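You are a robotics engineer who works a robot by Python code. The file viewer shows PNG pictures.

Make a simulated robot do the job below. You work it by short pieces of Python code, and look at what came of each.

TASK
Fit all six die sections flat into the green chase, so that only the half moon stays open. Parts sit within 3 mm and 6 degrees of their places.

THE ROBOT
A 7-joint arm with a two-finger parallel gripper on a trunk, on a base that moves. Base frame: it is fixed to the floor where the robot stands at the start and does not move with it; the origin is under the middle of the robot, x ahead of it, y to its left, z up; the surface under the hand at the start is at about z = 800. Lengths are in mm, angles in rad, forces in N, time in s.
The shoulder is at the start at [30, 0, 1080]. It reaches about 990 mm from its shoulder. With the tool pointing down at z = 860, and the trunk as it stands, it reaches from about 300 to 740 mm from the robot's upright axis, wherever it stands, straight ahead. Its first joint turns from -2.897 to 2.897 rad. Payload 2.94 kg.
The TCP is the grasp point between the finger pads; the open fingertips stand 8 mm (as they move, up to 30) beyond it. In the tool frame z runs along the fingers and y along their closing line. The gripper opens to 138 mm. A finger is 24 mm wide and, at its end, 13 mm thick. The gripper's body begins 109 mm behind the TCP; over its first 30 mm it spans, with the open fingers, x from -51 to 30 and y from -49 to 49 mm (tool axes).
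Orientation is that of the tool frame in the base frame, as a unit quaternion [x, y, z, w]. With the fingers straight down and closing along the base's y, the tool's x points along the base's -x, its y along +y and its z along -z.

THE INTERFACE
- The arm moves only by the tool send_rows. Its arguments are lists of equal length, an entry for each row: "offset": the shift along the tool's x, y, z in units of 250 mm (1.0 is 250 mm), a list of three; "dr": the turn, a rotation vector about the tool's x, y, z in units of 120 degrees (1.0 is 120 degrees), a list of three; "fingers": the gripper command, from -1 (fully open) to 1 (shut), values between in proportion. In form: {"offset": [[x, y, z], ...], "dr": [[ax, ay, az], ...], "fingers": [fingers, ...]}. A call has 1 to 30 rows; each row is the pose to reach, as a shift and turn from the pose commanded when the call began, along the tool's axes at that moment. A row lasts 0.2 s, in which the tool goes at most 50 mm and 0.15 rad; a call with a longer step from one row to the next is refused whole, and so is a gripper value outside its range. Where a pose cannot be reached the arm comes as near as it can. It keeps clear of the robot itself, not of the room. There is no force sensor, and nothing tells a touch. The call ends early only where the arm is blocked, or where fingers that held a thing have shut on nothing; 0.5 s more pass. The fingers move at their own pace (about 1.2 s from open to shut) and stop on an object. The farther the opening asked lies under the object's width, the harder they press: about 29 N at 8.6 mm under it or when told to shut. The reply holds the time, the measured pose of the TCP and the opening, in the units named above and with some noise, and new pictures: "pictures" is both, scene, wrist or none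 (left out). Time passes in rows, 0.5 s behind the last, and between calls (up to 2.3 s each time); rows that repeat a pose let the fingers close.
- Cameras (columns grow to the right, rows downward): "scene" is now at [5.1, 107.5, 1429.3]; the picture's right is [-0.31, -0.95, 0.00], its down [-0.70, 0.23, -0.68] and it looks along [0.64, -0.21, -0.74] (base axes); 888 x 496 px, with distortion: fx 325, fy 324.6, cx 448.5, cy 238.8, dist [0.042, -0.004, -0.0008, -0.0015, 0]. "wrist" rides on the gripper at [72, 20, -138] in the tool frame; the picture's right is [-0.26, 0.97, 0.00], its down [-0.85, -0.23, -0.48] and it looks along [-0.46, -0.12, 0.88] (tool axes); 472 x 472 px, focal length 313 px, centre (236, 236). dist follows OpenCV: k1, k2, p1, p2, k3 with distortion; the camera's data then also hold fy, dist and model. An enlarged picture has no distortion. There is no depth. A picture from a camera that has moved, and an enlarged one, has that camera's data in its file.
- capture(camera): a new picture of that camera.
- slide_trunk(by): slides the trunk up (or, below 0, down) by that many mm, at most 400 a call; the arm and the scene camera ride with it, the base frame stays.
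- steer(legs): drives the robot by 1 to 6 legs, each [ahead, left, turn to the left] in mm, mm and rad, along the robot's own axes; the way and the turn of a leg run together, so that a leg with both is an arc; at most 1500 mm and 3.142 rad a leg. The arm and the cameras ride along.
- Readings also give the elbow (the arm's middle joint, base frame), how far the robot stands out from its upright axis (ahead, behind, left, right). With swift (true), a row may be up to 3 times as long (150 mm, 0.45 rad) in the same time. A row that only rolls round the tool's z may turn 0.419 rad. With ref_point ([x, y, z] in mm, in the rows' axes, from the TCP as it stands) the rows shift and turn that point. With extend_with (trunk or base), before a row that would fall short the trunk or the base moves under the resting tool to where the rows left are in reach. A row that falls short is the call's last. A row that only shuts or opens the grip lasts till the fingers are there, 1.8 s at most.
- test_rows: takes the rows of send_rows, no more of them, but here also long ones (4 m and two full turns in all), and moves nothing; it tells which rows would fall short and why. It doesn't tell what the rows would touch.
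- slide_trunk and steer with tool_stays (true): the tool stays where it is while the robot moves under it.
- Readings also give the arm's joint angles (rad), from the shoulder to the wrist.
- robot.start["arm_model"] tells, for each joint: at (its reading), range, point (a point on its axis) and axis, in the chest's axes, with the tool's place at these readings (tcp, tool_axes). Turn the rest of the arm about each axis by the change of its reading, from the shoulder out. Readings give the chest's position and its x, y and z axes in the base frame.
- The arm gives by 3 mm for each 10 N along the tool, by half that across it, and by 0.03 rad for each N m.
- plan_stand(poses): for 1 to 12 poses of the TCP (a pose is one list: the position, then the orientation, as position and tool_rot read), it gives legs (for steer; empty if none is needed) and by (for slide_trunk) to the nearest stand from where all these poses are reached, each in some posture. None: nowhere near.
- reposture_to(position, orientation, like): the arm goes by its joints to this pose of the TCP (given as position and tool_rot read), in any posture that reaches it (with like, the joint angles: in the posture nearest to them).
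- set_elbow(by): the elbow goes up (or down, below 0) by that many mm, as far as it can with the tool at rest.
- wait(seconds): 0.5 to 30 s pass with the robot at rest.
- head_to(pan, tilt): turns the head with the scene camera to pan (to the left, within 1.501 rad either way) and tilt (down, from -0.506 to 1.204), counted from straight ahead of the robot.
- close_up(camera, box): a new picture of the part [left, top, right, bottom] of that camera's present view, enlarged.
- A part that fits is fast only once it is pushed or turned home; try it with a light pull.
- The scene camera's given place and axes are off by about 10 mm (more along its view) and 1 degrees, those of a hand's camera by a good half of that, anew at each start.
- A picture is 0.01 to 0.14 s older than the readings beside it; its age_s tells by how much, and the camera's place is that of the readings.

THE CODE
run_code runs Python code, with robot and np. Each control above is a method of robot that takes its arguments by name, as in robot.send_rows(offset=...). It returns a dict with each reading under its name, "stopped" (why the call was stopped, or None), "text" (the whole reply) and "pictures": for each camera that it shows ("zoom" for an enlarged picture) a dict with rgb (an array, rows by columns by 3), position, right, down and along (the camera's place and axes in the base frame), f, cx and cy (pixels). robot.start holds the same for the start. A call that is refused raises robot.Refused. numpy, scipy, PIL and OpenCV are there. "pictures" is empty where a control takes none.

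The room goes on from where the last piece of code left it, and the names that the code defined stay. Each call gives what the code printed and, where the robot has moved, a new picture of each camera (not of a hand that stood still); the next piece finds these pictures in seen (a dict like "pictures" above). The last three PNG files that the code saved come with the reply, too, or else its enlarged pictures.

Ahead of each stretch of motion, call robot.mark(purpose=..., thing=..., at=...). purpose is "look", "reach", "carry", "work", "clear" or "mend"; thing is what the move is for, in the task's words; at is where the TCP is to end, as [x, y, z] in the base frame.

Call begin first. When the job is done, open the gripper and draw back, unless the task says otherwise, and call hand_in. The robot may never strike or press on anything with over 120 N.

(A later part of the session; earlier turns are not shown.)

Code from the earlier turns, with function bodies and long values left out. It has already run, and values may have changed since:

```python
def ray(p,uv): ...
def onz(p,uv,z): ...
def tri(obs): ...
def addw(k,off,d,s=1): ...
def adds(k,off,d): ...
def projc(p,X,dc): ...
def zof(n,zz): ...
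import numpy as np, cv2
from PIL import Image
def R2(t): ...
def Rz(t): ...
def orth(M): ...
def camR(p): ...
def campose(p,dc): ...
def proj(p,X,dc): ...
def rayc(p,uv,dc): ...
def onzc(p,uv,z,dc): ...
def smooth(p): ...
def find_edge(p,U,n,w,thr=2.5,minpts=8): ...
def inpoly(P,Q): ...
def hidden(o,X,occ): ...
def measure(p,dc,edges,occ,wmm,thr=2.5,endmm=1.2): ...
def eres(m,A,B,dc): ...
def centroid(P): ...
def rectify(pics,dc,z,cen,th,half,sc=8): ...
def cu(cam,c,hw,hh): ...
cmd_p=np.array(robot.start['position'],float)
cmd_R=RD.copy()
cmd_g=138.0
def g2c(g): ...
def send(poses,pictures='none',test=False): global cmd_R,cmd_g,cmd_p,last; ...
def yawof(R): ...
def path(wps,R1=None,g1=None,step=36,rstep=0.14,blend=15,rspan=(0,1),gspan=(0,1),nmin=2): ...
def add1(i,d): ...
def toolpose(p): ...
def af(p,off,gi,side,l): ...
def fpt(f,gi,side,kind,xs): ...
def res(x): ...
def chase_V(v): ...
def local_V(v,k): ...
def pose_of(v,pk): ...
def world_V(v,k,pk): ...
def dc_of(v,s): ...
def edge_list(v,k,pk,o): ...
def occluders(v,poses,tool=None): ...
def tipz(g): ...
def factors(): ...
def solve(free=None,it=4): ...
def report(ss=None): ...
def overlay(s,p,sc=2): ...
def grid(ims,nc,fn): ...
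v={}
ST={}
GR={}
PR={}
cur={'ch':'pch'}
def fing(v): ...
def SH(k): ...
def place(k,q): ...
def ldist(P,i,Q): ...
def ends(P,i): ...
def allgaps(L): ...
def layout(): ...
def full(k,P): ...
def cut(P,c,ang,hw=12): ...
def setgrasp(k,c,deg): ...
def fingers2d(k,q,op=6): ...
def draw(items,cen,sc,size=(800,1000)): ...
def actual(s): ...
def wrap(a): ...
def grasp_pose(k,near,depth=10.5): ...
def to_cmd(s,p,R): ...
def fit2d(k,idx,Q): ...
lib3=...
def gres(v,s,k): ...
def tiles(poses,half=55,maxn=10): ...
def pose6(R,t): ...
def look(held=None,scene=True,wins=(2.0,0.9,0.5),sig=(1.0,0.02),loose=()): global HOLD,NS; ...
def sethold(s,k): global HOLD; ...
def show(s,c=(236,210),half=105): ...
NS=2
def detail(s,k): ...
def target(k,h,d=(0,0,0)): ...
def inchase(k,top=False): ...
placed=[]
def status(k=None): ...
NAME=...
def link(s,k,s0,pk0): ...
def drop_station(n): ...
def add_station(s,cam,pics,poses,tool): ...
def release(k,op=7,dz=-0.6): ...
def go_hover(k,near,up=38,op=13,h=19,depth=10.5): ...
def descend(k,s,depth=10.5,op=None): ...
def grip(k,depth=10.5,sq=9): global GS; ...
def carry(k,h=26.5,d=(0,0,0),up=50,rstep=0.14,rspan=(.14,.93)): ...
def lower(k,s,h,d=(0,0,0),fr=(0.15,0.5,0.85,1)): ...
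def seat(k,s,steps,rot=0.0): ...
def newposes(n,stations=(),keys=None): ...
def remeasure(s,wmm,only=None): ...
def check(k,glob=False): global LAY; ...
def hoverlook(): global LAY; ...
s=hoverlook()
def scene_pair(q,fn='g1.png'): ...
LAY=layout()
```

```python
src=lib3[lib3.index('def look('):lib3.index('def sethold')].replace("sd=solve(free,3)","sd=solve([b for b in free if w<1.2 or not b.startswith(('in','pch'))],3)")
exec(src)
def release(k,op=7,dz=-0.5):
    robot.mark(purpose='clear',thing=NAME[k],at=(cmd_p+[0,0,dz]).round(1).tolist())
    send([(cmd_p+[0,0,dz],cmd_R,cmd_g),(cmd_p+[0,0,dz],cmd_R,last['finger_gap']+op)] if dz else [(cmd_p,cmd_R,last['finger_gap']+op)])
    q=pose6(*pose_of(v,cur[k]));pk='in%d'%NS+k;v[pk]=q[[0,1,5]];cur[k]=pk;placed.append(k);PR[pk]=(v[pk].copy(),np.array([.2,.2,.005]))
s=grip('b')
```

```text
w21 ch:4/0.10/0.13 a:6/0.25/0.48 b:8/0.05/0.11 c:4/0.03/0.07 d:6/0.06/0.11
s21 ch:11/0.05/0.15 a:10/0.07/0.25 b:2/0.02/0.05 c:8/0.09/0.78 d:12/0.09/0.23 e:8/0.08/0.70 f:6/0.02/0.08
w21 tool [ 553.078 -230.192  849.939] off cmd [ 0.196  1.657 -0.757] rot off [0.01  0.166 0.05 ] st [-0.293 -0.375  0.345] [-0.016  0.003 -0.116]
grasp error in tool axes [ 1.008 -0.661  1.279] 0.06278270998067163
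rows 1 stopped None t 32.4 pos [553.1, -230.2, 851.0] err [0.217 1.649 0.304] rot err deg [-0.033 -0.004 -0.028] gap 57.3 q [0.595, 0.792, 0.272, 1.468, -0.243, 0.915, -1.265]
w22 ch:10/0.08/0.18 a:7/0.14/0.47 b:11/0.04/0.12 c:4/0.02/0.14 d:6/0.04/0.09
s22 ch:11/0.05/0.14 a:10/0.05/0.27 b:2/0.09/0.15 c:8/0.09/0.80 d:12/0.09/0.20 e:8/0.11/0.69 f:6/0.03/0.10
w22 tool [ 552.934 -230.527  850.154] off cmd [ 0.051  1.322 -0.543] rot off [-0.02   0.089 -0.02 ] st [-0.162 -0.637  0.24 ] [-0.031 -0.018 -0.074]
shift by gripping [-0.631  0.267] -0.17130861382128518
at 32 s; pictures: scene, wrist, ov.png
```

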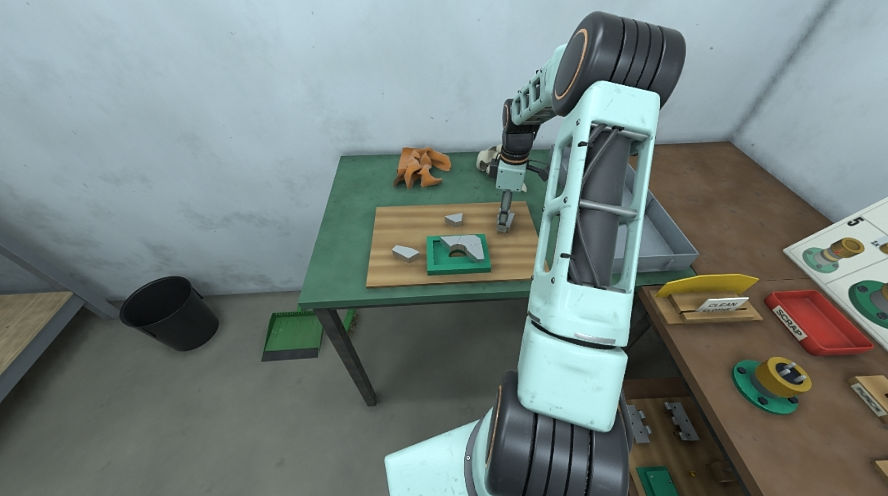

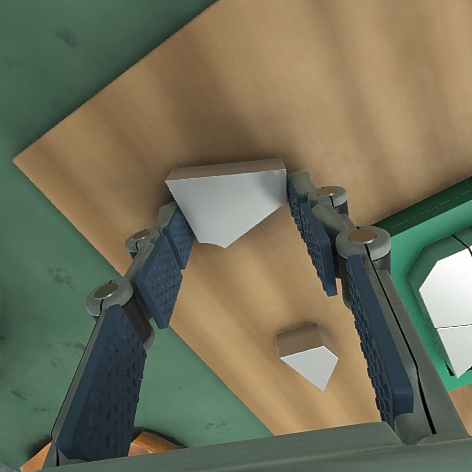

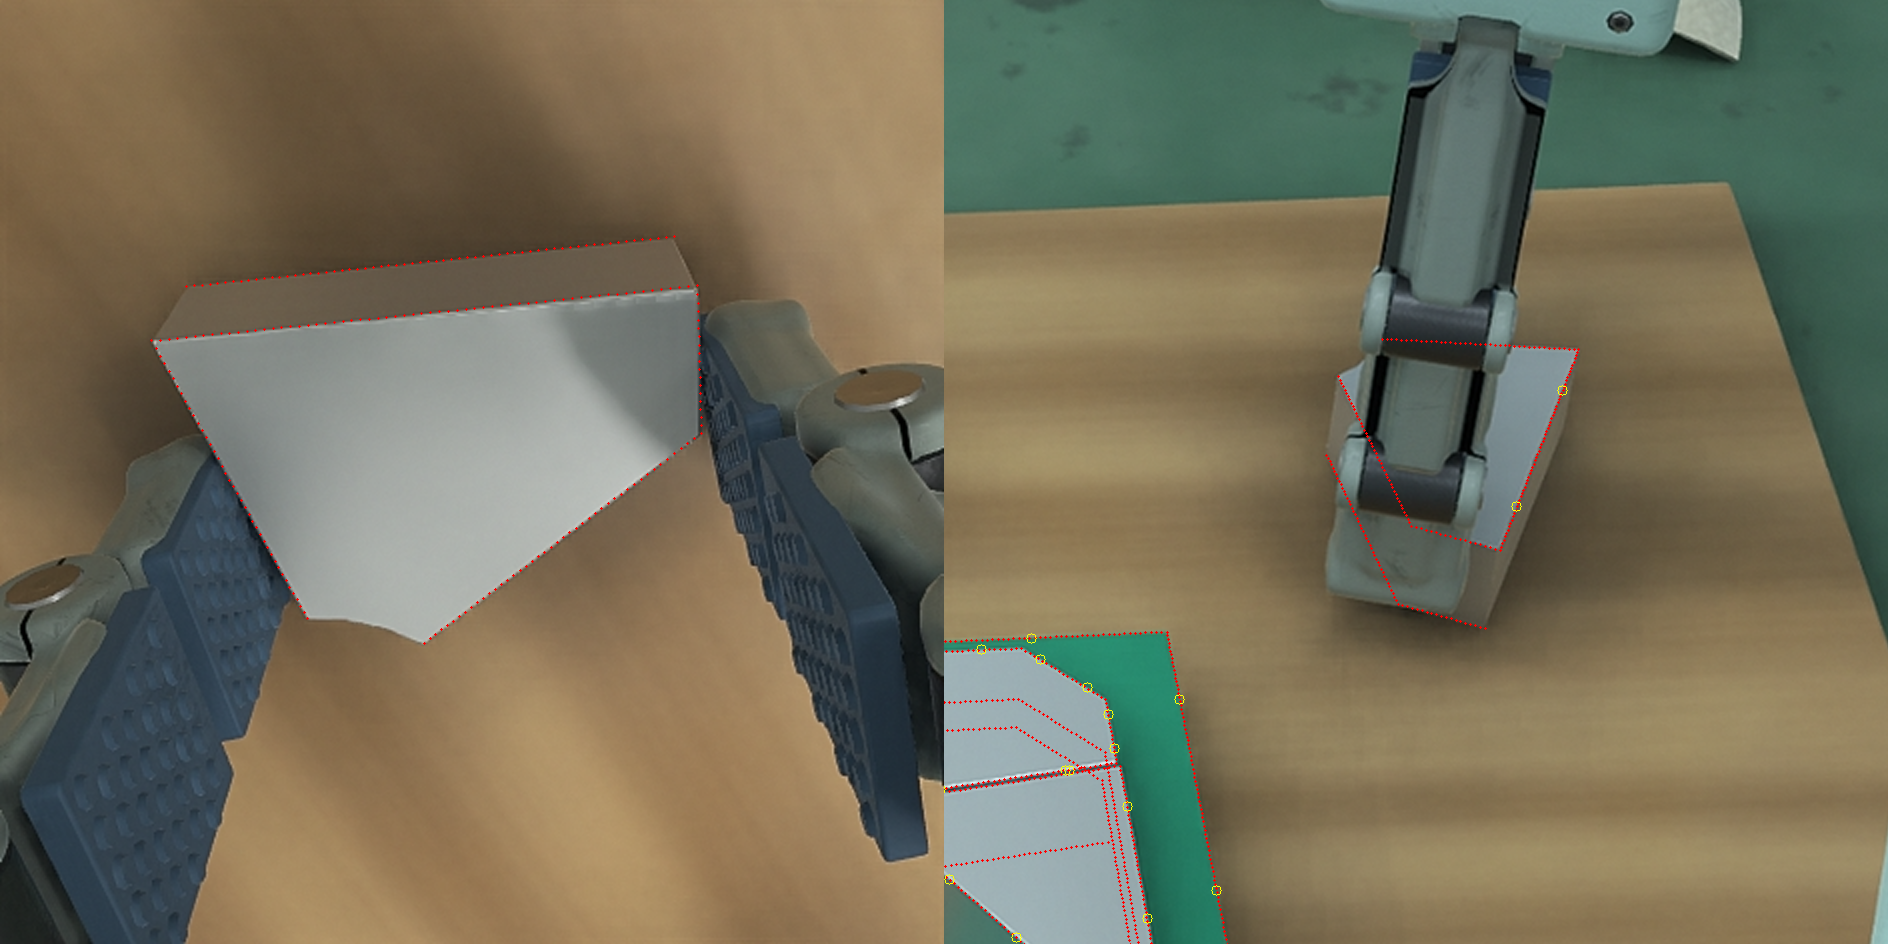

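```python
OFF=np.array([-0.1,1.3,0.])
r=carry('b',h=26.5,d=(-1.2,0.5,0),rstep=0.145)
```

```text
yaw -96.24323402768691 22 every row is in reach
rows 22 stopped None t 37.3 pos [505.8, -41.0, 889.4] err [-0.488  1.728  0.832] rot err deg [-0.258  0.041  0.243] gap 57.3 q [-0.134, 0.513, -0.274, 1.843, 0.18, 0.81, 1.447]
at 37 s; pictures: scene, wrist
```

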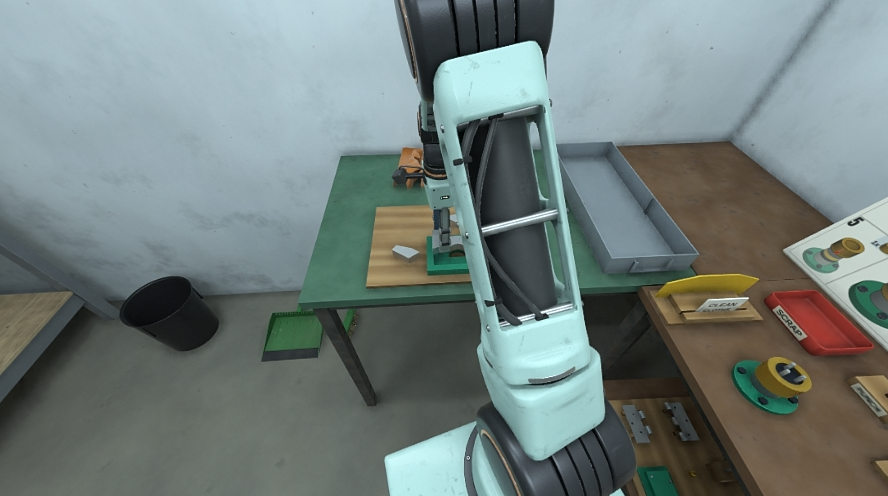

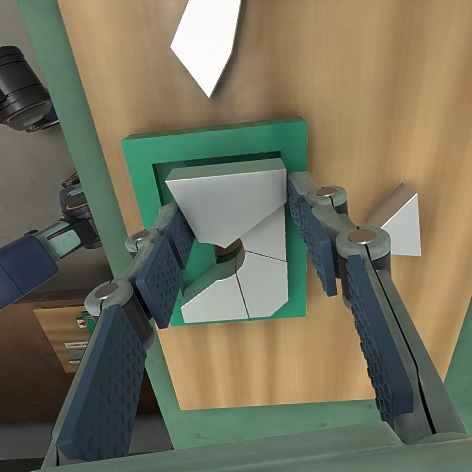

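```python
s=check('b',True)
```

```text
w23 ch:17/0.04/0.10 a:8/0.13/0.56 b:14/0.06/0.22 c:4/0.02/0.04 d:4/0.03/0.08 e:15/0.05/0.21 f:5/0.11/0.15
s23 ch:4/0.05/0.11 a:2/0.26/0.31 b:4/0.08/0.16 c:2/0.45/0.84 d:1/0.08/0.12 e:1/0.35/0.55 f:6/0.09/0.14
w23 tool [505.777 -40.404 889.037] off cmd [-0.511  2.324  0.47 ] rot off [-0.133 -0.01   0.225] st [ 0.055 -1.501 -0.032] [-0.073 -0.076  0.045]
 held [503.035 -34.032 848.159] tilt,yaw [  -0.034   -0.115 -154.462] sd [0.093 0.12  0.136] [0.185 0.179 0.163] | change in hand [-0.13  -0.049  0.104] [-0.093  0.11   0.149]
w23 ch:17/0.03/0.08 a:8/0.14/0.56 b:14/0.05/0.21 c:4/0.01/0.02 d:4/0.03/0.06 e:15/0.05/0.26 f:5/0.10/0.14
wall gap, seam [0.679 0.648] max res 0.06318997690852879
off [-0.621  2.204  0.504]
chase shift [-0.071 -0.19   0.001]
a from its place [0.594 0.054] deg -0.04 above floor 0.0
e from its place [ 0.261 -0.509] deg 0.25 above floor 0.0
c from its place [-0.113  0.208] deg 0.06 above floor 0.0
{'a-w2': [0.1, 0.12], 'a-w3': [0.27, 0.27], 'a-w4': [0.75, 0.76], 'e-w4': [0.26, 0.08], 'e-w0': [0.99, 0.95], 'c-w2': [0.83, 0.76], 'a-e': [1.19, 0.93], 'c-a': [0.5, 0.53]}
b from its place [-1.871  1.369] deg -0.01 above floor 26.79
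{'b-w1': [-0.69, -0.7], 'b-w2': [2.48, 2.59], 'b-c': [2.63, 2.57]}
at 37 s; pictures: ov.png
```

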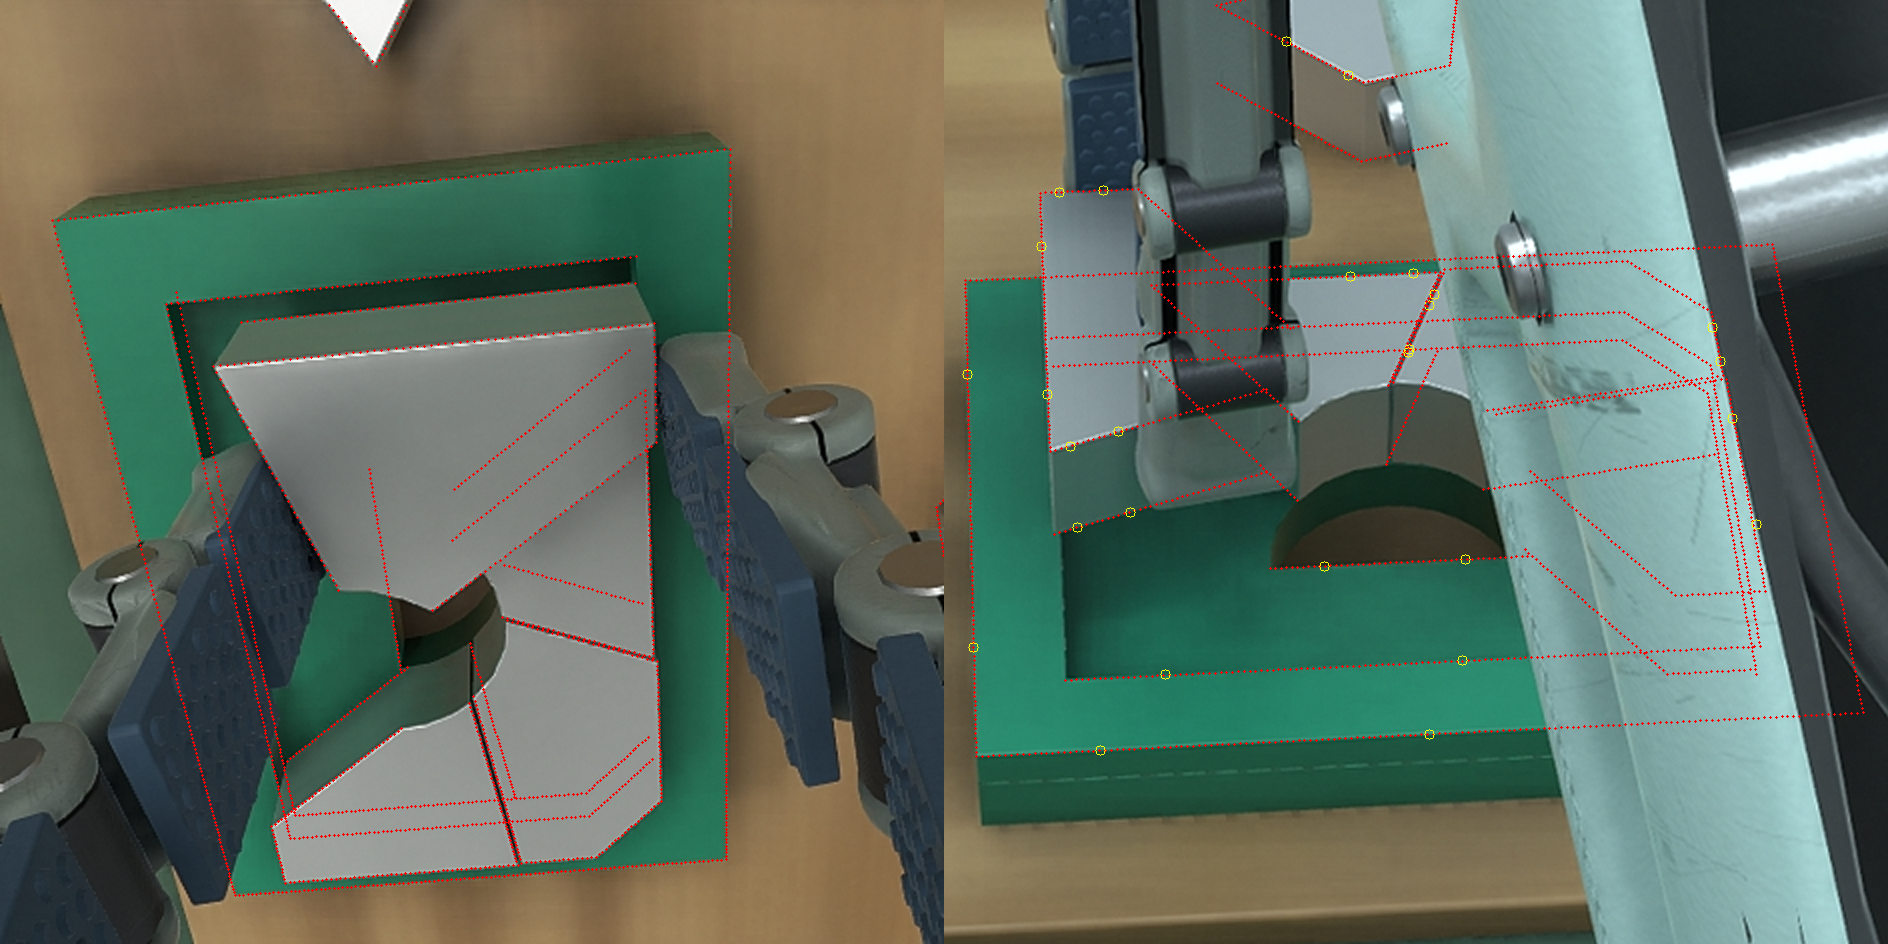

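```python
d=(-1.2,-0.1,0)
r=seat('b',s,[(23,0.3,d),(18,0.6,d),(13.5,1,d),(11,1,d)])
```

```text
move [  0.277  -1.591 -15.788] [0. 0. 0.]
rows 4 stopped None t 38.6 pos [505.0, -43.6, 871.9] err [-1.565  0.718 -0.88 ] rot err deg [-0.096  0.033  0.243] gap 57.3 q [-0.12, 0.543, -0.265, 1.85, 0.192, 0.771, 1.429]
at 39 s; pictures: scene, wrist
```

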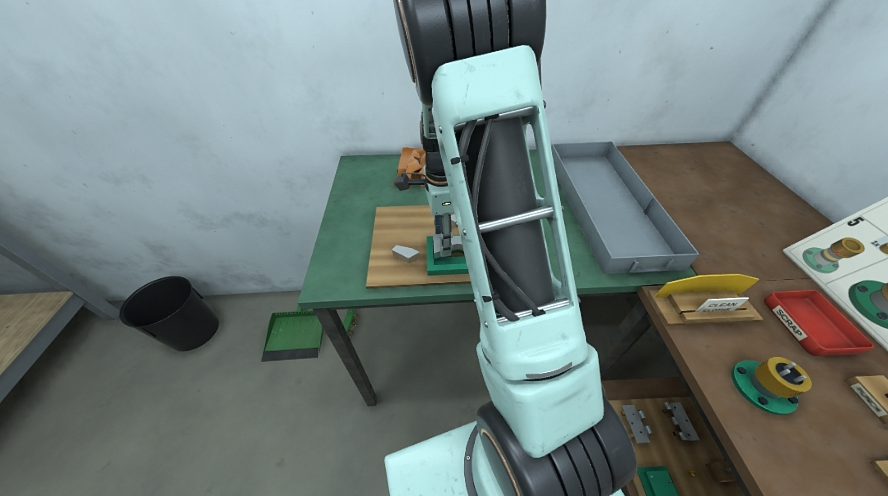

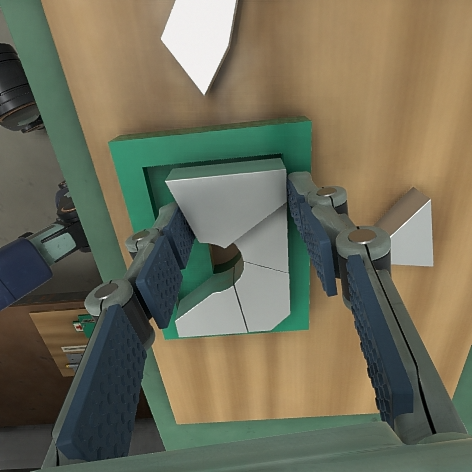

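```python
s=check('b')
def fingerclear(s,op=0):
    pa,Ra=actual(s);c=v[cur['ch']];g=last['finger_gap']/2
    for sg in(-1,1):
        F=np.array([(x,sg*y,tipz(2*g)) for x in np.linspace(-12,12,49) for y in np.linspace(g,g+13+op,14)])@Ra.T+pa;Q=(F[:,:2]-c[:2])@R2(c[2])
        print('finger',sg,'X',Q[:,0].min().round(1),Q[:,0].max().round(1),'Y',Q[:,1].min().round(1),Q[:,1].max().round(1),'tip above floor',(F[:,2].min()-v['z'][0]-v['z'][3]).round(1),{m:round(-max(cv2.pointPolygonTest(full(m,place(m,inchase(m))).astype(np.float32),(float(a),float(b)),True) for a,b in Q),1) for m in placed})
fingerclear(s)
```

```text
w24 ch:20/0.03/0.22 a:8/0.12/0.40 b:17/0.05/0.18 c:4/0.15/0.27 d:4/0.03/0.04 e:11/0.04/0.27 f:5/0.18/0.38
s24 ch:4/0.06/0.16 a:1/0.54/0.55 b:4/0.02/0.07 c:2/0.47/0.94 d:1/0.12/0.18 f:6/0.06/0.13
w24 tool [505.958 -43.341 872.354] off cmd [-0.607  0.978 -0.426] rot off [-0.092  0.033  0.272] st [-0.855  0.074  0.088] [-0.043  0.006 -0.042]
 held [503.196 -36.765 831.364] tilt,yaw [   0.129   -0.087 -154.325] sd [0.098 0.125 0.138] [0.184 0.182 0.151] | change in hand [0.059 0.013 0.076] [-0.033  0.111 -0.07 ]
chase shift [-0.036 -0.198  0.001]
a from its place [ 0.595 -0.03 ] deg -0.04 above floor 0.0
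e from its place [ 0.241 -0.55 ] deg 0.2 above floor 0.0
c from its place [0.089 0.15 ] deg 0.13 above floor 0.0
{'a-w2': [0.1, 0.12], 'a-w3': [0.21, 0.21], 'a-w4': [0.67, 0.67], 'e-w4': [0.2, 0.06], 'e-w0': [0.96, 0.93], 'c-w2': [0.66, 0.52], 'a-e': [1.18, 0.96], 'c-a': [0.59, 0.66]}
b from its place [-0.953 -1.206] deg 0.11 above floor 10.0
{'b-w1': [1.94, 1.81], 'b-w2': [1.6, 1.67], 'b-c': [0.14, 0.12]}
finger -1 X -30.8 -14.3 Y 17.8 43.5 tip above floor 22.9 {'a': 33.9, 'e': 42.2, 'c': 19.3}
finger 1 X 38.7 55.2 Y 28.5 54.1 tip above floor 22.9 {'a': 38.2, 'e': 60.3, 'c': 0.8}
at 39 s; pictures: ov.png
```

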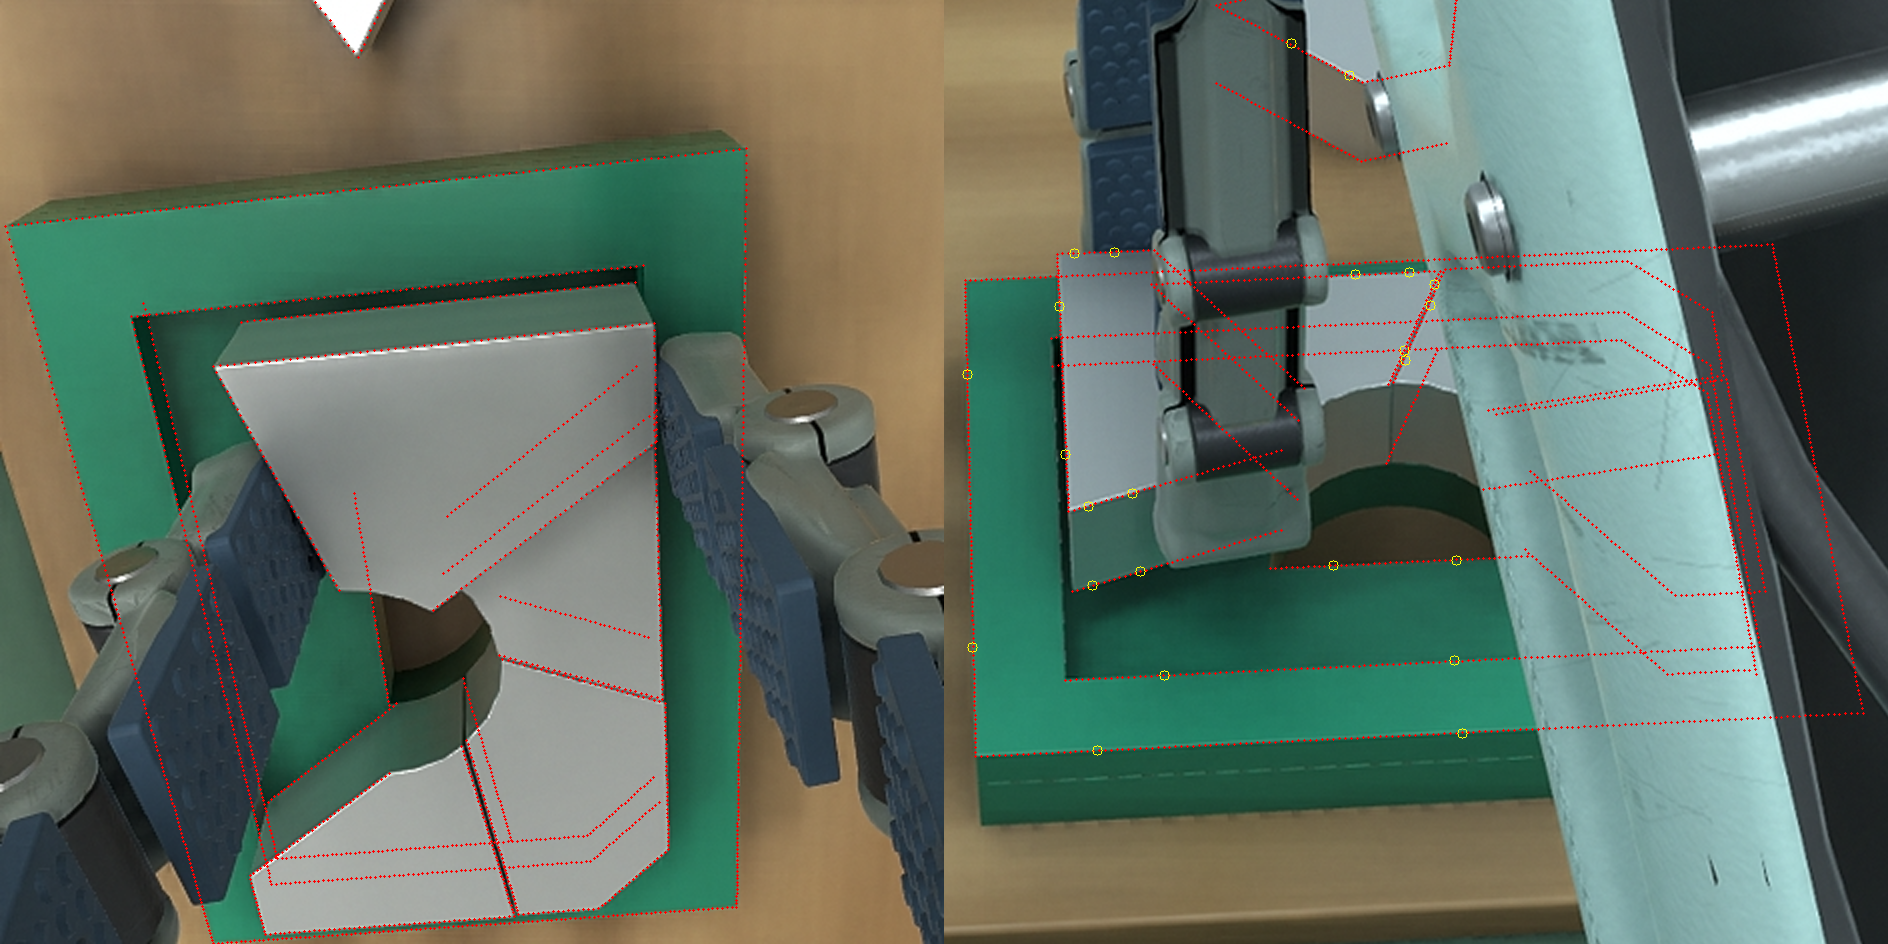

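```python
d=(0.2,0.1,0)
r=seat('b',s,[(8.5,0.35,d),(5,0.45,d),(1.5,1,d),(0.2,1,d)])
```

```text
move [ 1.446  0.971 -9.801] [-0.  0. -0.]
rows 4 stopped None t 39.7 pos [508.3, -42.2, 862.2] err [ 0.289  1.148 -0.778] rot err deg [-0.096  0.033  0.243] gap 57.3 q [-0.119, 0.565, -0.262, 1.85, 0.201, 0.752, 1.428]
at 40 s; pictures: scene, wrist
```

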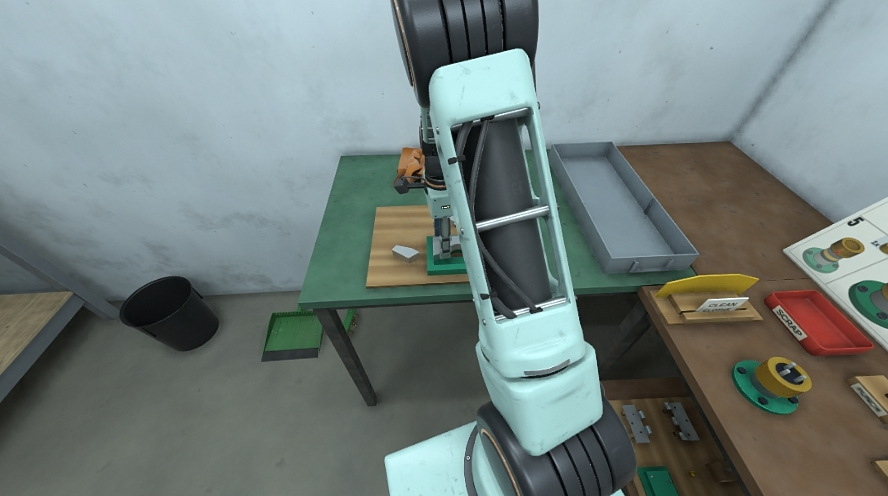

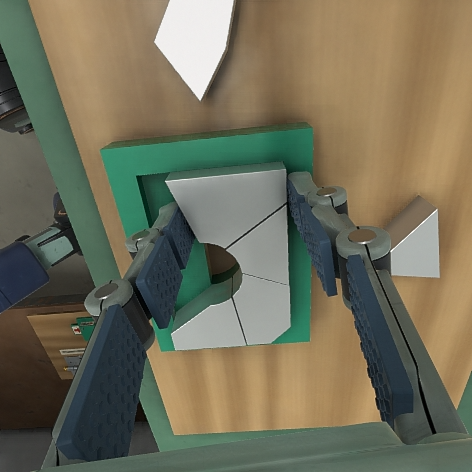

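```python
s=check('b');fingerclear(s)
```

```text
w25 ch:20/0.04/0.18 a:8/0.15/0.51 b:8/0.04/0.05 c:5/0.14/0.25 d:4/0.02/0.05 e:11/0.06/0.31 f:5/0.25/0.37
s25 ch:4/0.06/0.11 b:4/0.04/0.07 c:1/0.18/0.19 d:2/0.32/0.79 f:6/0.05/0.12
w25 tool [507.576 -41.928 862.188] off cmd [-0.435  1.42  -0.79 ] rot off [-0.264  0.094  0.296] st [-0.174  1.227 -0.872] [-0.213 -0.043 -0.045]
 held [504.87  -35.382 821.339] tilt,yaw [   0.203   -0.199 -154.398] sd [0.097 0.147 0.142] [0.216 0.189 0.208] | change in hand [ 0.104  0.091 -0.158] [-0.145  0.262  0.098]
chase shift [ 0.01  -0.185  0.001]
a from its place [ 0.597 -0.201] deg -0.0 above floor 0.0
e from its place [ 0.188 -0.699] deg 0.18 above floor 0.0
c from its place [0.12  0.104] deg 0.11 above floor 0.0
{'a-w2': [0.11, 0.11], 'a-w3': [0.09, 0.08], 'a-w4': [0.5, 0.5], 'e-w4': [0.04, -0.08], 'e-w0': [0.9, 0.88], 'c-w2': [0.61, 0.5], 'a-e': [1.22, 1.04], 'c-a': [0.74, 0.77]}
b from its place [0.281 0.532] deg 0.03 above floor -0.02
{'b-w1': [0.16, 0.12], 'b-w2': [0.34, 0.44], 'b-c': [0.93, 0.86]}
finger -1 X -29.6 -13.1 Y 19.5 45.2 tip above floor 12.7 {'a': 34.1, 'e': 43.3, 'c': 18.5}
finger 1 X 39.9 56.4 Y 30.1 55.8 tip above floor 12.7 {'a': 40.4, 'e': 62.5, 'c': 2.1}
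at 40 s; pictures: ov.png
```

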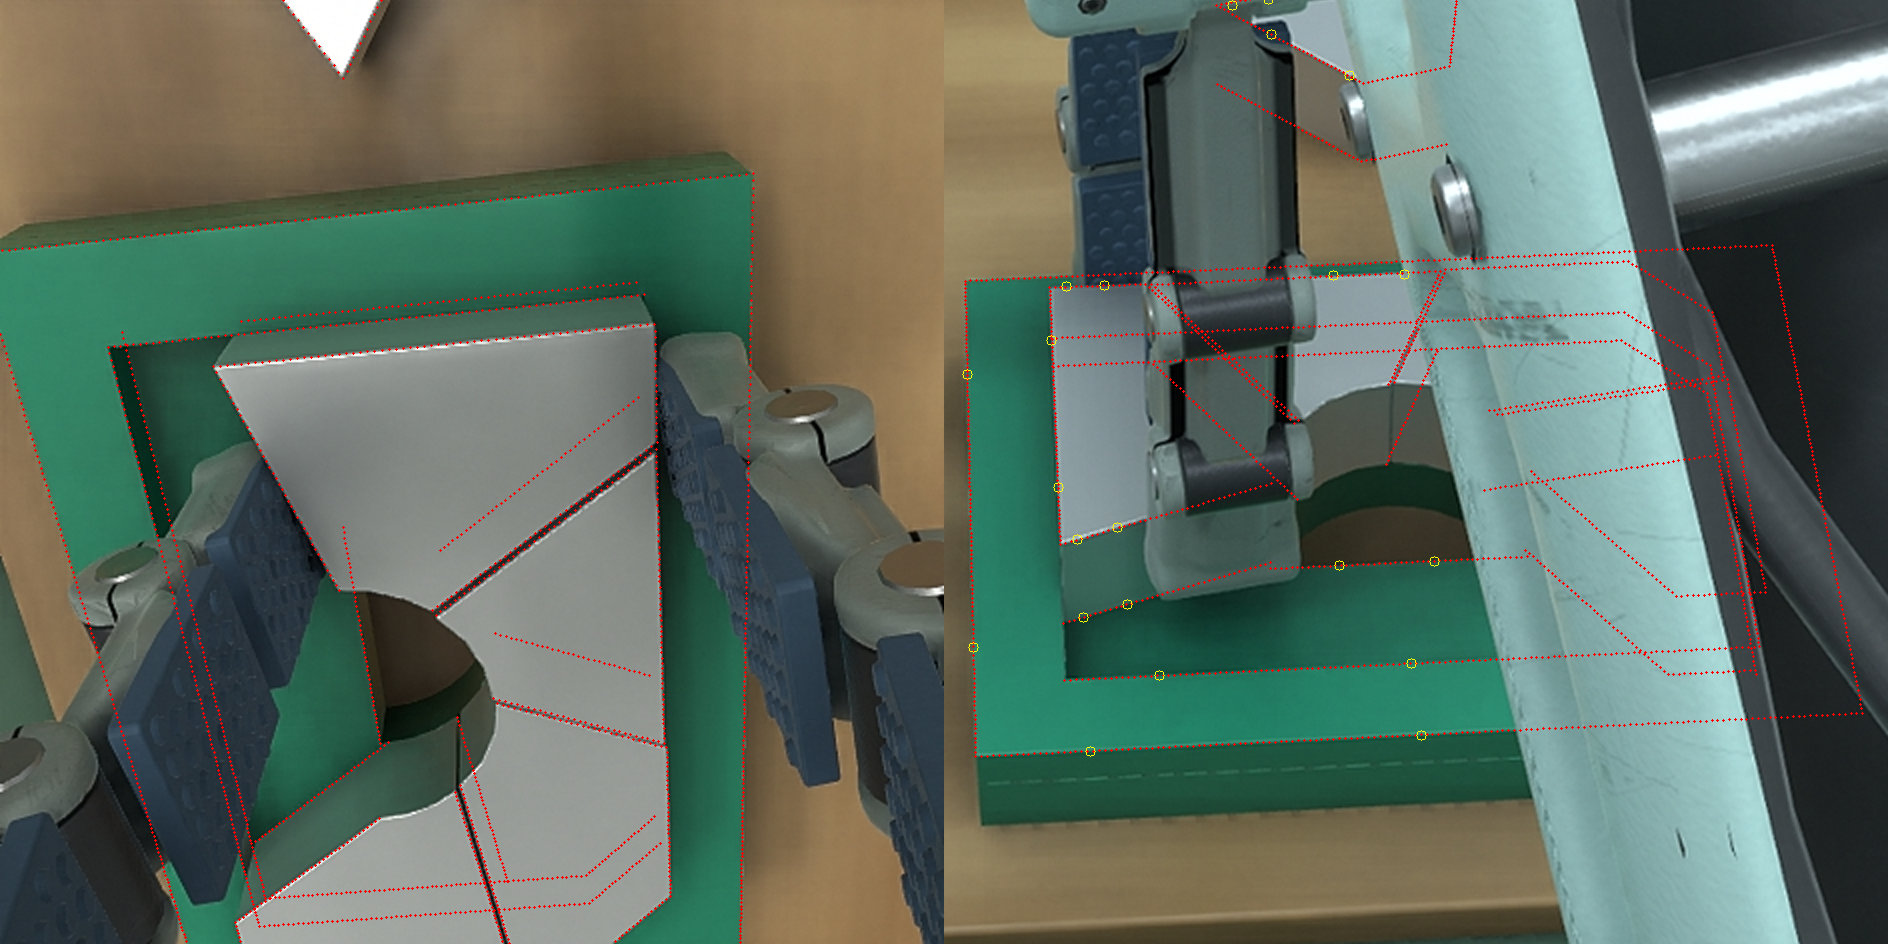

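```python
setgrasp('f',(-25,3.8),0)
O=world_V(v,'ch',cur['ch'])[10:14,:2];print('finger to chase at pick',ldist(O,1,np.vstack(fingers2d('f',v['p0f'],4.5))).min())
release('b',dz=0)
OFF=np.array([-0.4,1.5,-0.2])
r=go_hover('f',-140,op=9,depth=11)
```

```text
f centre [-24.97   3.8 ] width 29.2 contacts 4.4 12.0 com [-1.1 24.6]
finger to chase at pick 3.9267555256405116
rows 1 stopped None t 40.2 pos [508.4, -42.2, 862.2] err [ 0.389  1.148 -0.778] rot err deg [-0.258  0.041  0.243] gap 64.3 q [-0.119, 0.565, -0.262, 1.848, 0.201, 0.752, 1.428]
yaw -140.25661436526858 8 every row is in reach
rows 8 stopped None t 42.4 pos [507.6, 31.4, 869.3] err [1.144 1.684 0.161] rot err deg [ 0.078 -0.216  0.135] gap 38.9 q [-0.398, 0.569, -0.422, 1.855, 0.323, 0.78, 2.251]
at 42 s; pictures: scene, wrist
```

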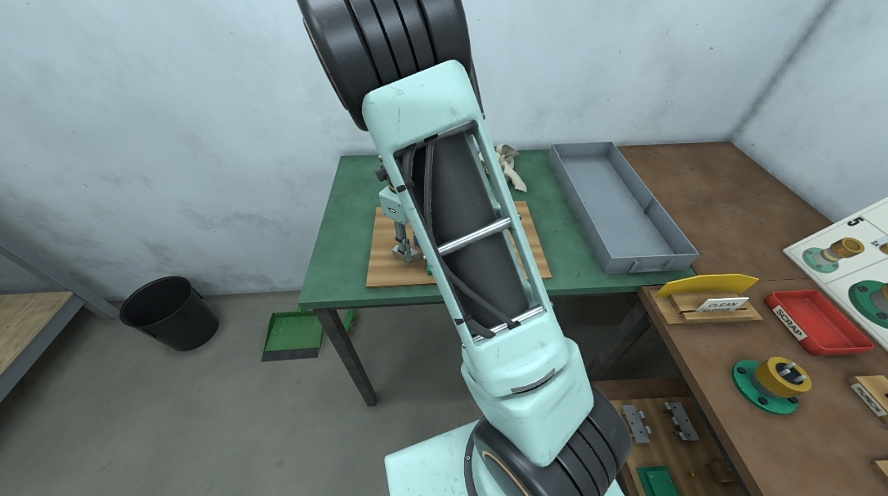

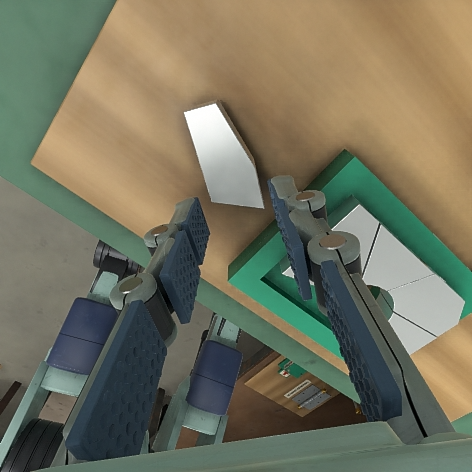

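```python
s=hoverlook();setgrasp('f',(-25,3.8),0)
p,R=grasp_pose('f',yawof(cmd_R),11);print(p-actual(s)[0])
```

```text
w26 ch:25/0.03/0.26 a:13/0.04/0.14 b:14/0.05/0.08 c:12/0.22/0.26 e:4/0.24/0.28 f:8/0.23/0.34
s26 f:9/0.05/0.12
w26 tool [507.209  31.814 869.956] off cmd [0.752 2.097 0.816] rot off [ 0.066 -0.17   0.152] st [-0.036  0.069  0.046] [ 0.02  -0.007 -0.048]
w26 ch:25/0.02/0.26 a:13/0.03/0.14 b:14/0.05/0.08 c:12/0.13/0.16 e:4/0.24/0.28 f:8/0.20/0.33
wall gap, seam [0.669 0.657] max res 0.06613205892513863
a from its place [ 0.572 -0.203] deg -0.14 above floor 0.0
e from its place [ 0.218 -0.736] deg 0.12 above floor 0.0
c from its place [ 0.17  -0.077] deg 0.07 above floor 0.0
b from its place [0.303 0.33 ] deg 0.01 above floor 0.0
{'a-w2': [0.08, 0.15], 'a-w3': [0.1, 0.13], 'a-w4': [0.48, 0.5], 'e-w4': [-0.03, -0.1], 'e-w0': [0.9, 0.89], 'b-w1': [0.35, 0.32], 'b-w2': [0.3, 0.42], 'c-w2': [0.54, 0.46], 'a-e': [1.19, 0.95], 'b-c': [0.92, 0.88], 'c-a': [0.56, 0.65]}
f centre [-24.989   3.8  ] width 29.2 contacts 4.4 12.0 com [-1.1 24.6]
[ -1.24   -0.639 -19.99 ]
at 42 s; pictures: ov.png
```

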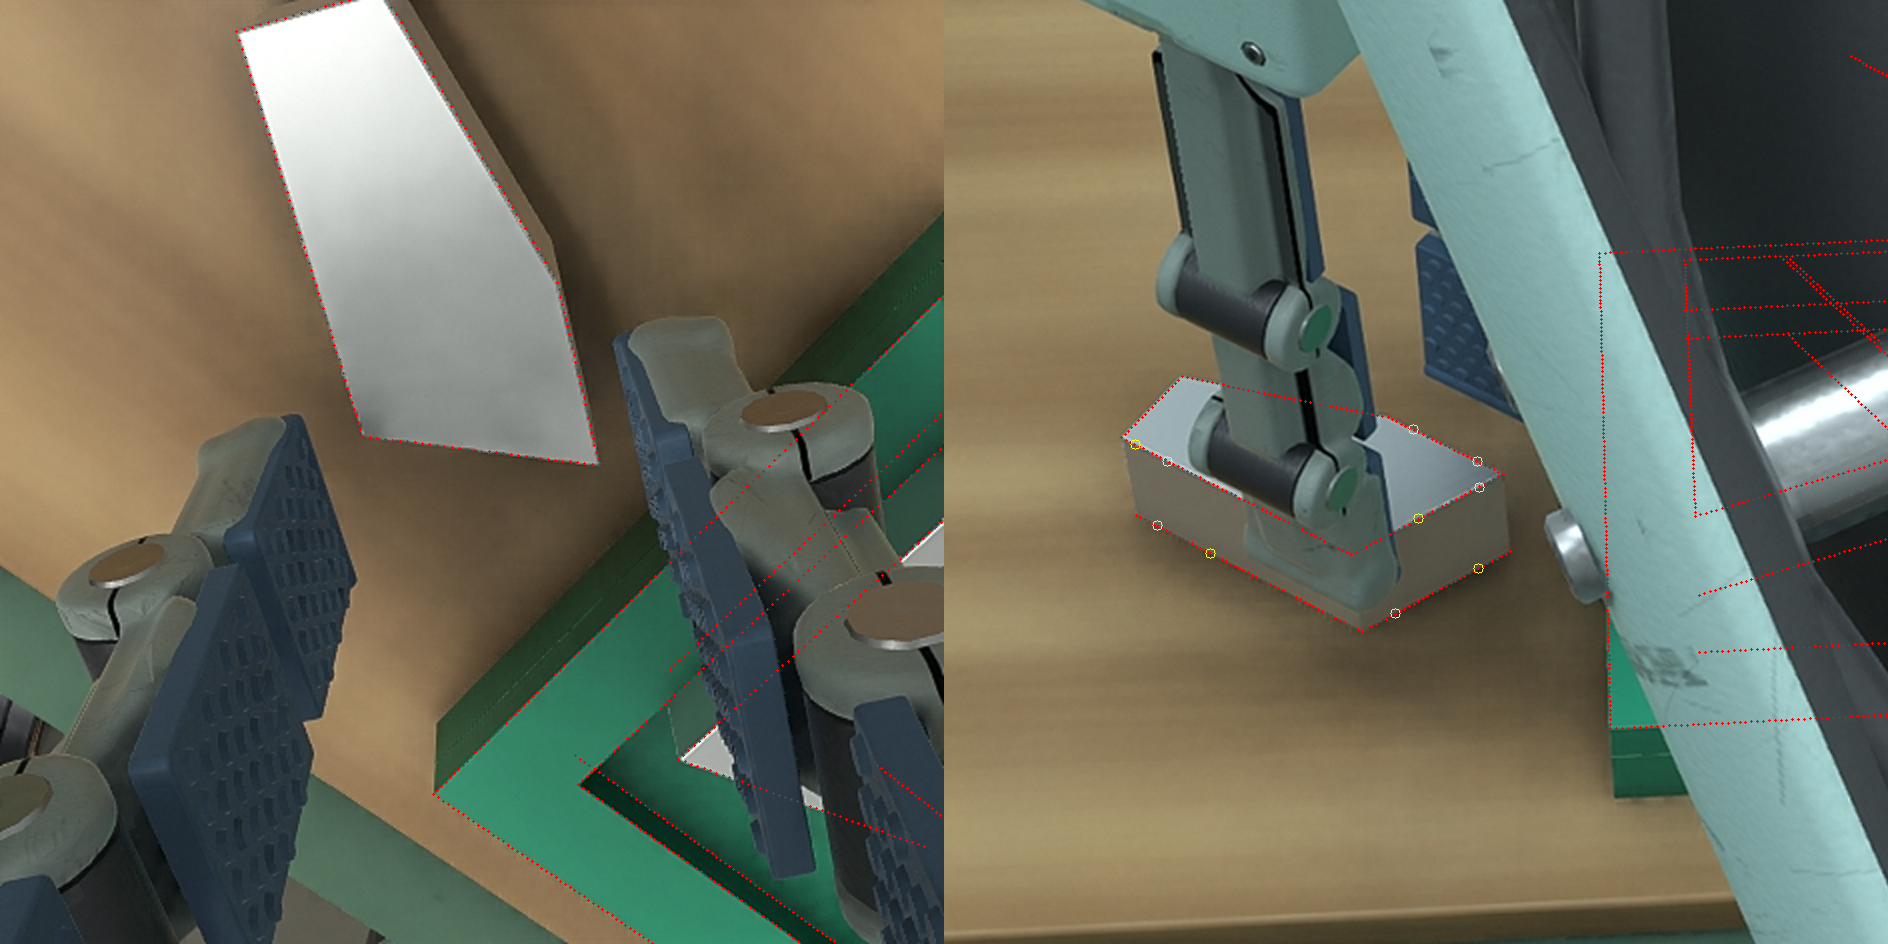

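```python
def descend(k,s,depth=10.5):
    p,R=grasp_pose(k,yawof(cmd_R),depth);off=0.7*(actual(s)[0]-cmd_p)+0.3*OFF;pc=p-off;d=pc-cmd_p;print('move',d);assert np.hypot(*d[:2])<4 and len(GR[(s,k)]['ms'])>=4
    return send([(pc-[0,0,d[2]*.7],R,cmd_g),(pc-[0,0,d[2]*.28],R,cmd_g),(pc,R,cmd_g)])
r=descend('f',s,11)
```

```text
move [ -0.844  -0.45  -19.698]
rows 3 stopped None t 43.4 pos [505.3, 30.2, 848.7] err [-0.313  0.934 -0.742] rot err deg [0.    0.    0.152] gap 38.9 q [-0.384, 0.606, -0.407, 1.868, 0.342, 0.737, 2.232]
at 43 s; pictures: scene, wrist
```

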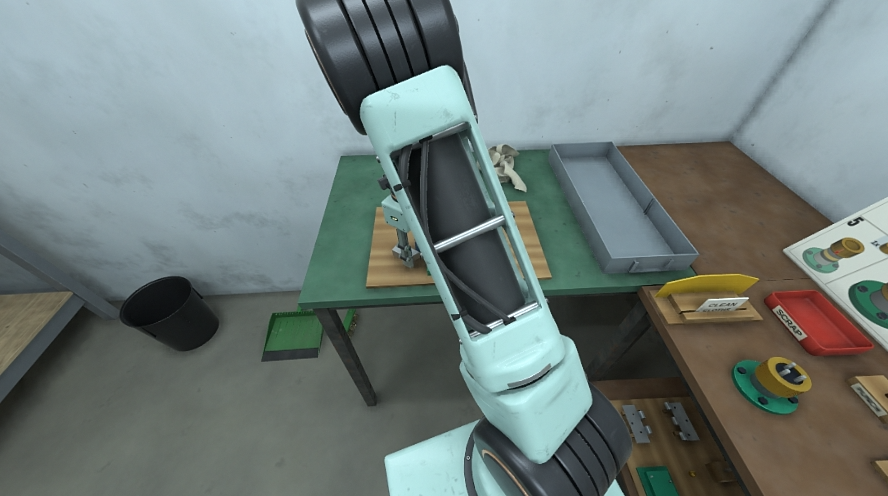

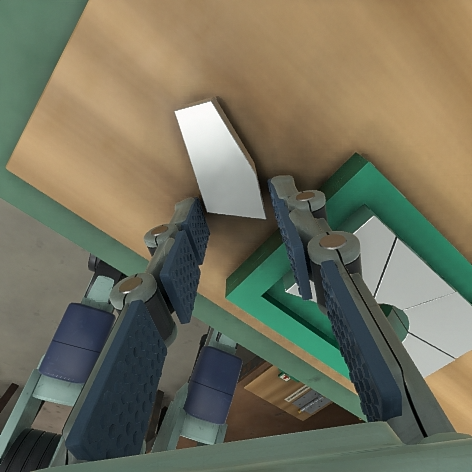

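```python
s=grip('f',11,10)
```

```text
w27 ch:28/0.03/0.31 a:9/0.05/0.12 b:14/0.05/0.12 c:11/0.12/0.45 e:3/0.28/0.32 f:11/0.11/0.32
s27 f:3/0.05/0.10
w27 tool [505.176  29.946 848.595] off cmd [-0.436  0.68  -0.847] rot off [-0.037  0.069  0.223] st [0.666 0.533 0.298] [-0.07  -0.058 -0.051]
grasp error in tool axes [ 1.545 -0.349 -1.331] -0.2227090849840759
rows 1 stopped None t 44.2 pos [503.7, 30.6, 850.1] err [-1.913  1.334  0.658] rot err deg [0.    0.    0.152] gap 29.6 q [-0.384, 0.604, -0.408, 1.869, 0.342, 0.738, 2.232]
w28 ch:25/0.03/0.33 a:8/0.06/0.57 b:10/0.04/0.10 c:11/0.12/0.46 e:3/0.22/0.28 f:8/0.07/0.53
s28 f:4/0.11/0.16
w28 tool [505.037  29.914 849.56 ] off cmd [-0.575  0.648  0.119] rot off [-0.036  0.017  0.197] st [0.35  0.563 0.51 ] [-0.057 -0.04  -0.13 ]
shift by gripping [ 0.169 -0.157] -0.0036365065451225563
at 44 s; pictures: scene, wrist, ov.png
```

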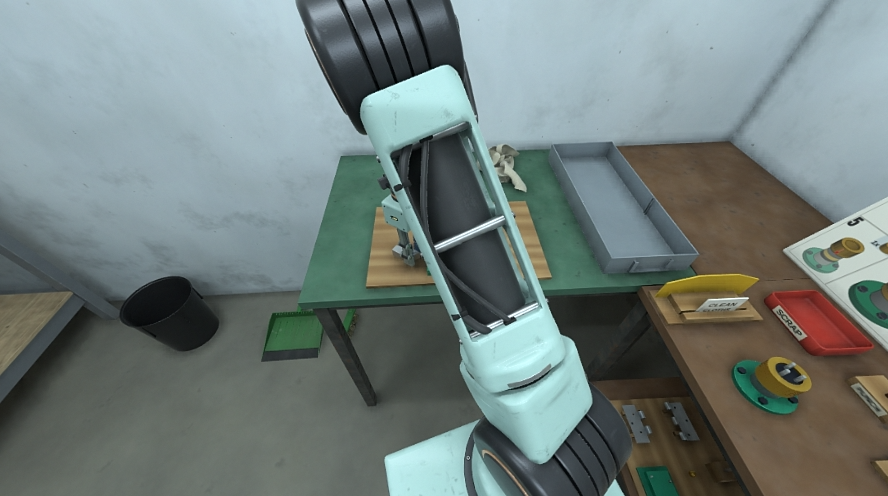

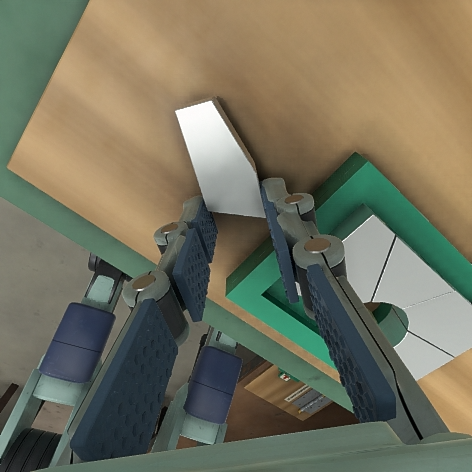

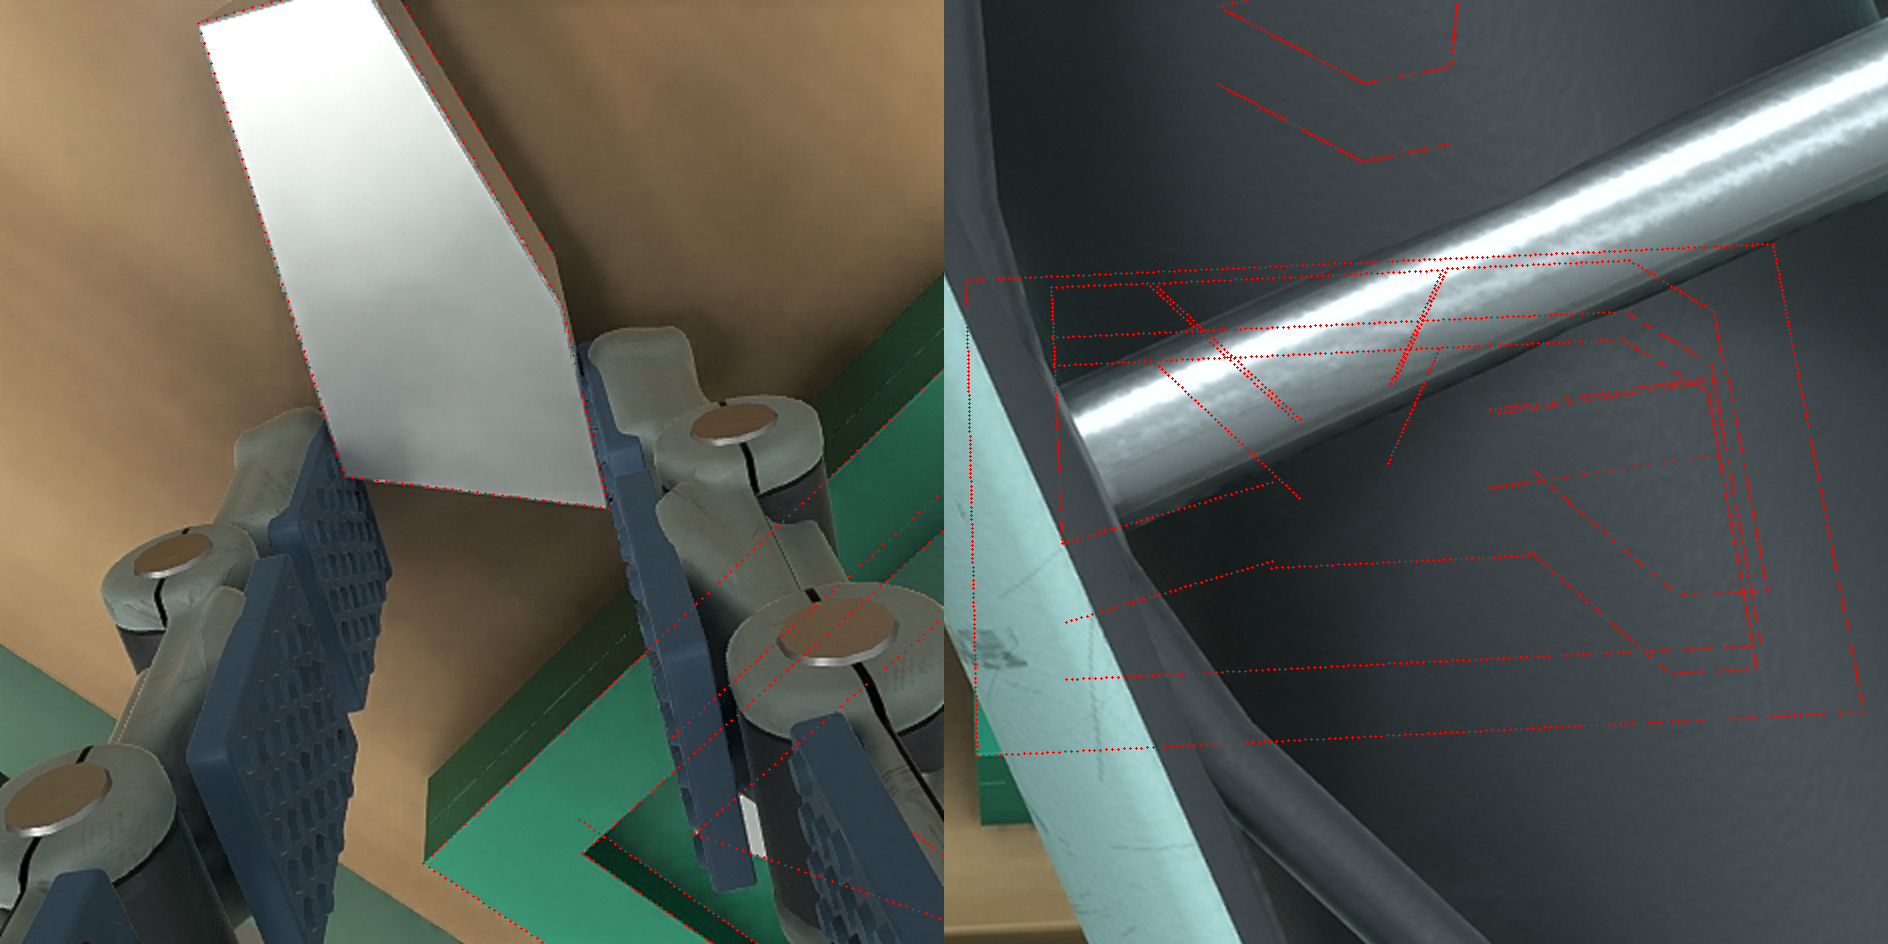

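```python
robot.mark(purpose='carry',thing=NAME['f'],at=target('f',0)[0].round(1).tolist())
before=cu('wrist',(222,160),75,75)
r=send([(cmd_p+[0,0,3],cmd_R,cmd_g),(cmd_p+[0,0,10],cmd_R,cmd_g)])
after=cu('wrist',(222,160),75,75)
s=look('f',scene=False,sig=(0.6,0.01));link(s,'f',*GS)
grid([before['rgb'],after['rgb'],cv2.absdiff(before['rgb'],after['rgb'])*3],3,'ov.png')
```

```text
rows 2 stopped None t 45.1 pos [504.3, 30.2, 858.8] err [-1.313  0.934 -0.642] rot err deg [-0.039  0.108  0.152] gap 29.6 q [-0.394, 0.586, -0.419, 1.862, 0.33, 0.761, 2.243]
w29 ch:26/0.03/0.37 a:9/0.02/0.16 b:10/0.07/0.13 c:11/0.10/0.48 e:3/0.24/0.28 f:11/0.13/0.58
w29 tool [504.907  30.573 858.616] off cmd [-0.705  1.307 -0.826] rot off [-0.119  0.102  0.248] st [ 0.108 -0.977 -0.68 ] [ 0.     0.026 -0.069]
 held [524.327  48.145 818.719] tilt,yaw [0.022 0.606 0.219] sd [0.183 0.173 0.394] [0.486 0.429 0.233] | change in hand [-0.047  0.017 -0.339] [ 0.417 -0.33  -0.162]
at 45 s; pictures: scene, wrist, ov.png
```

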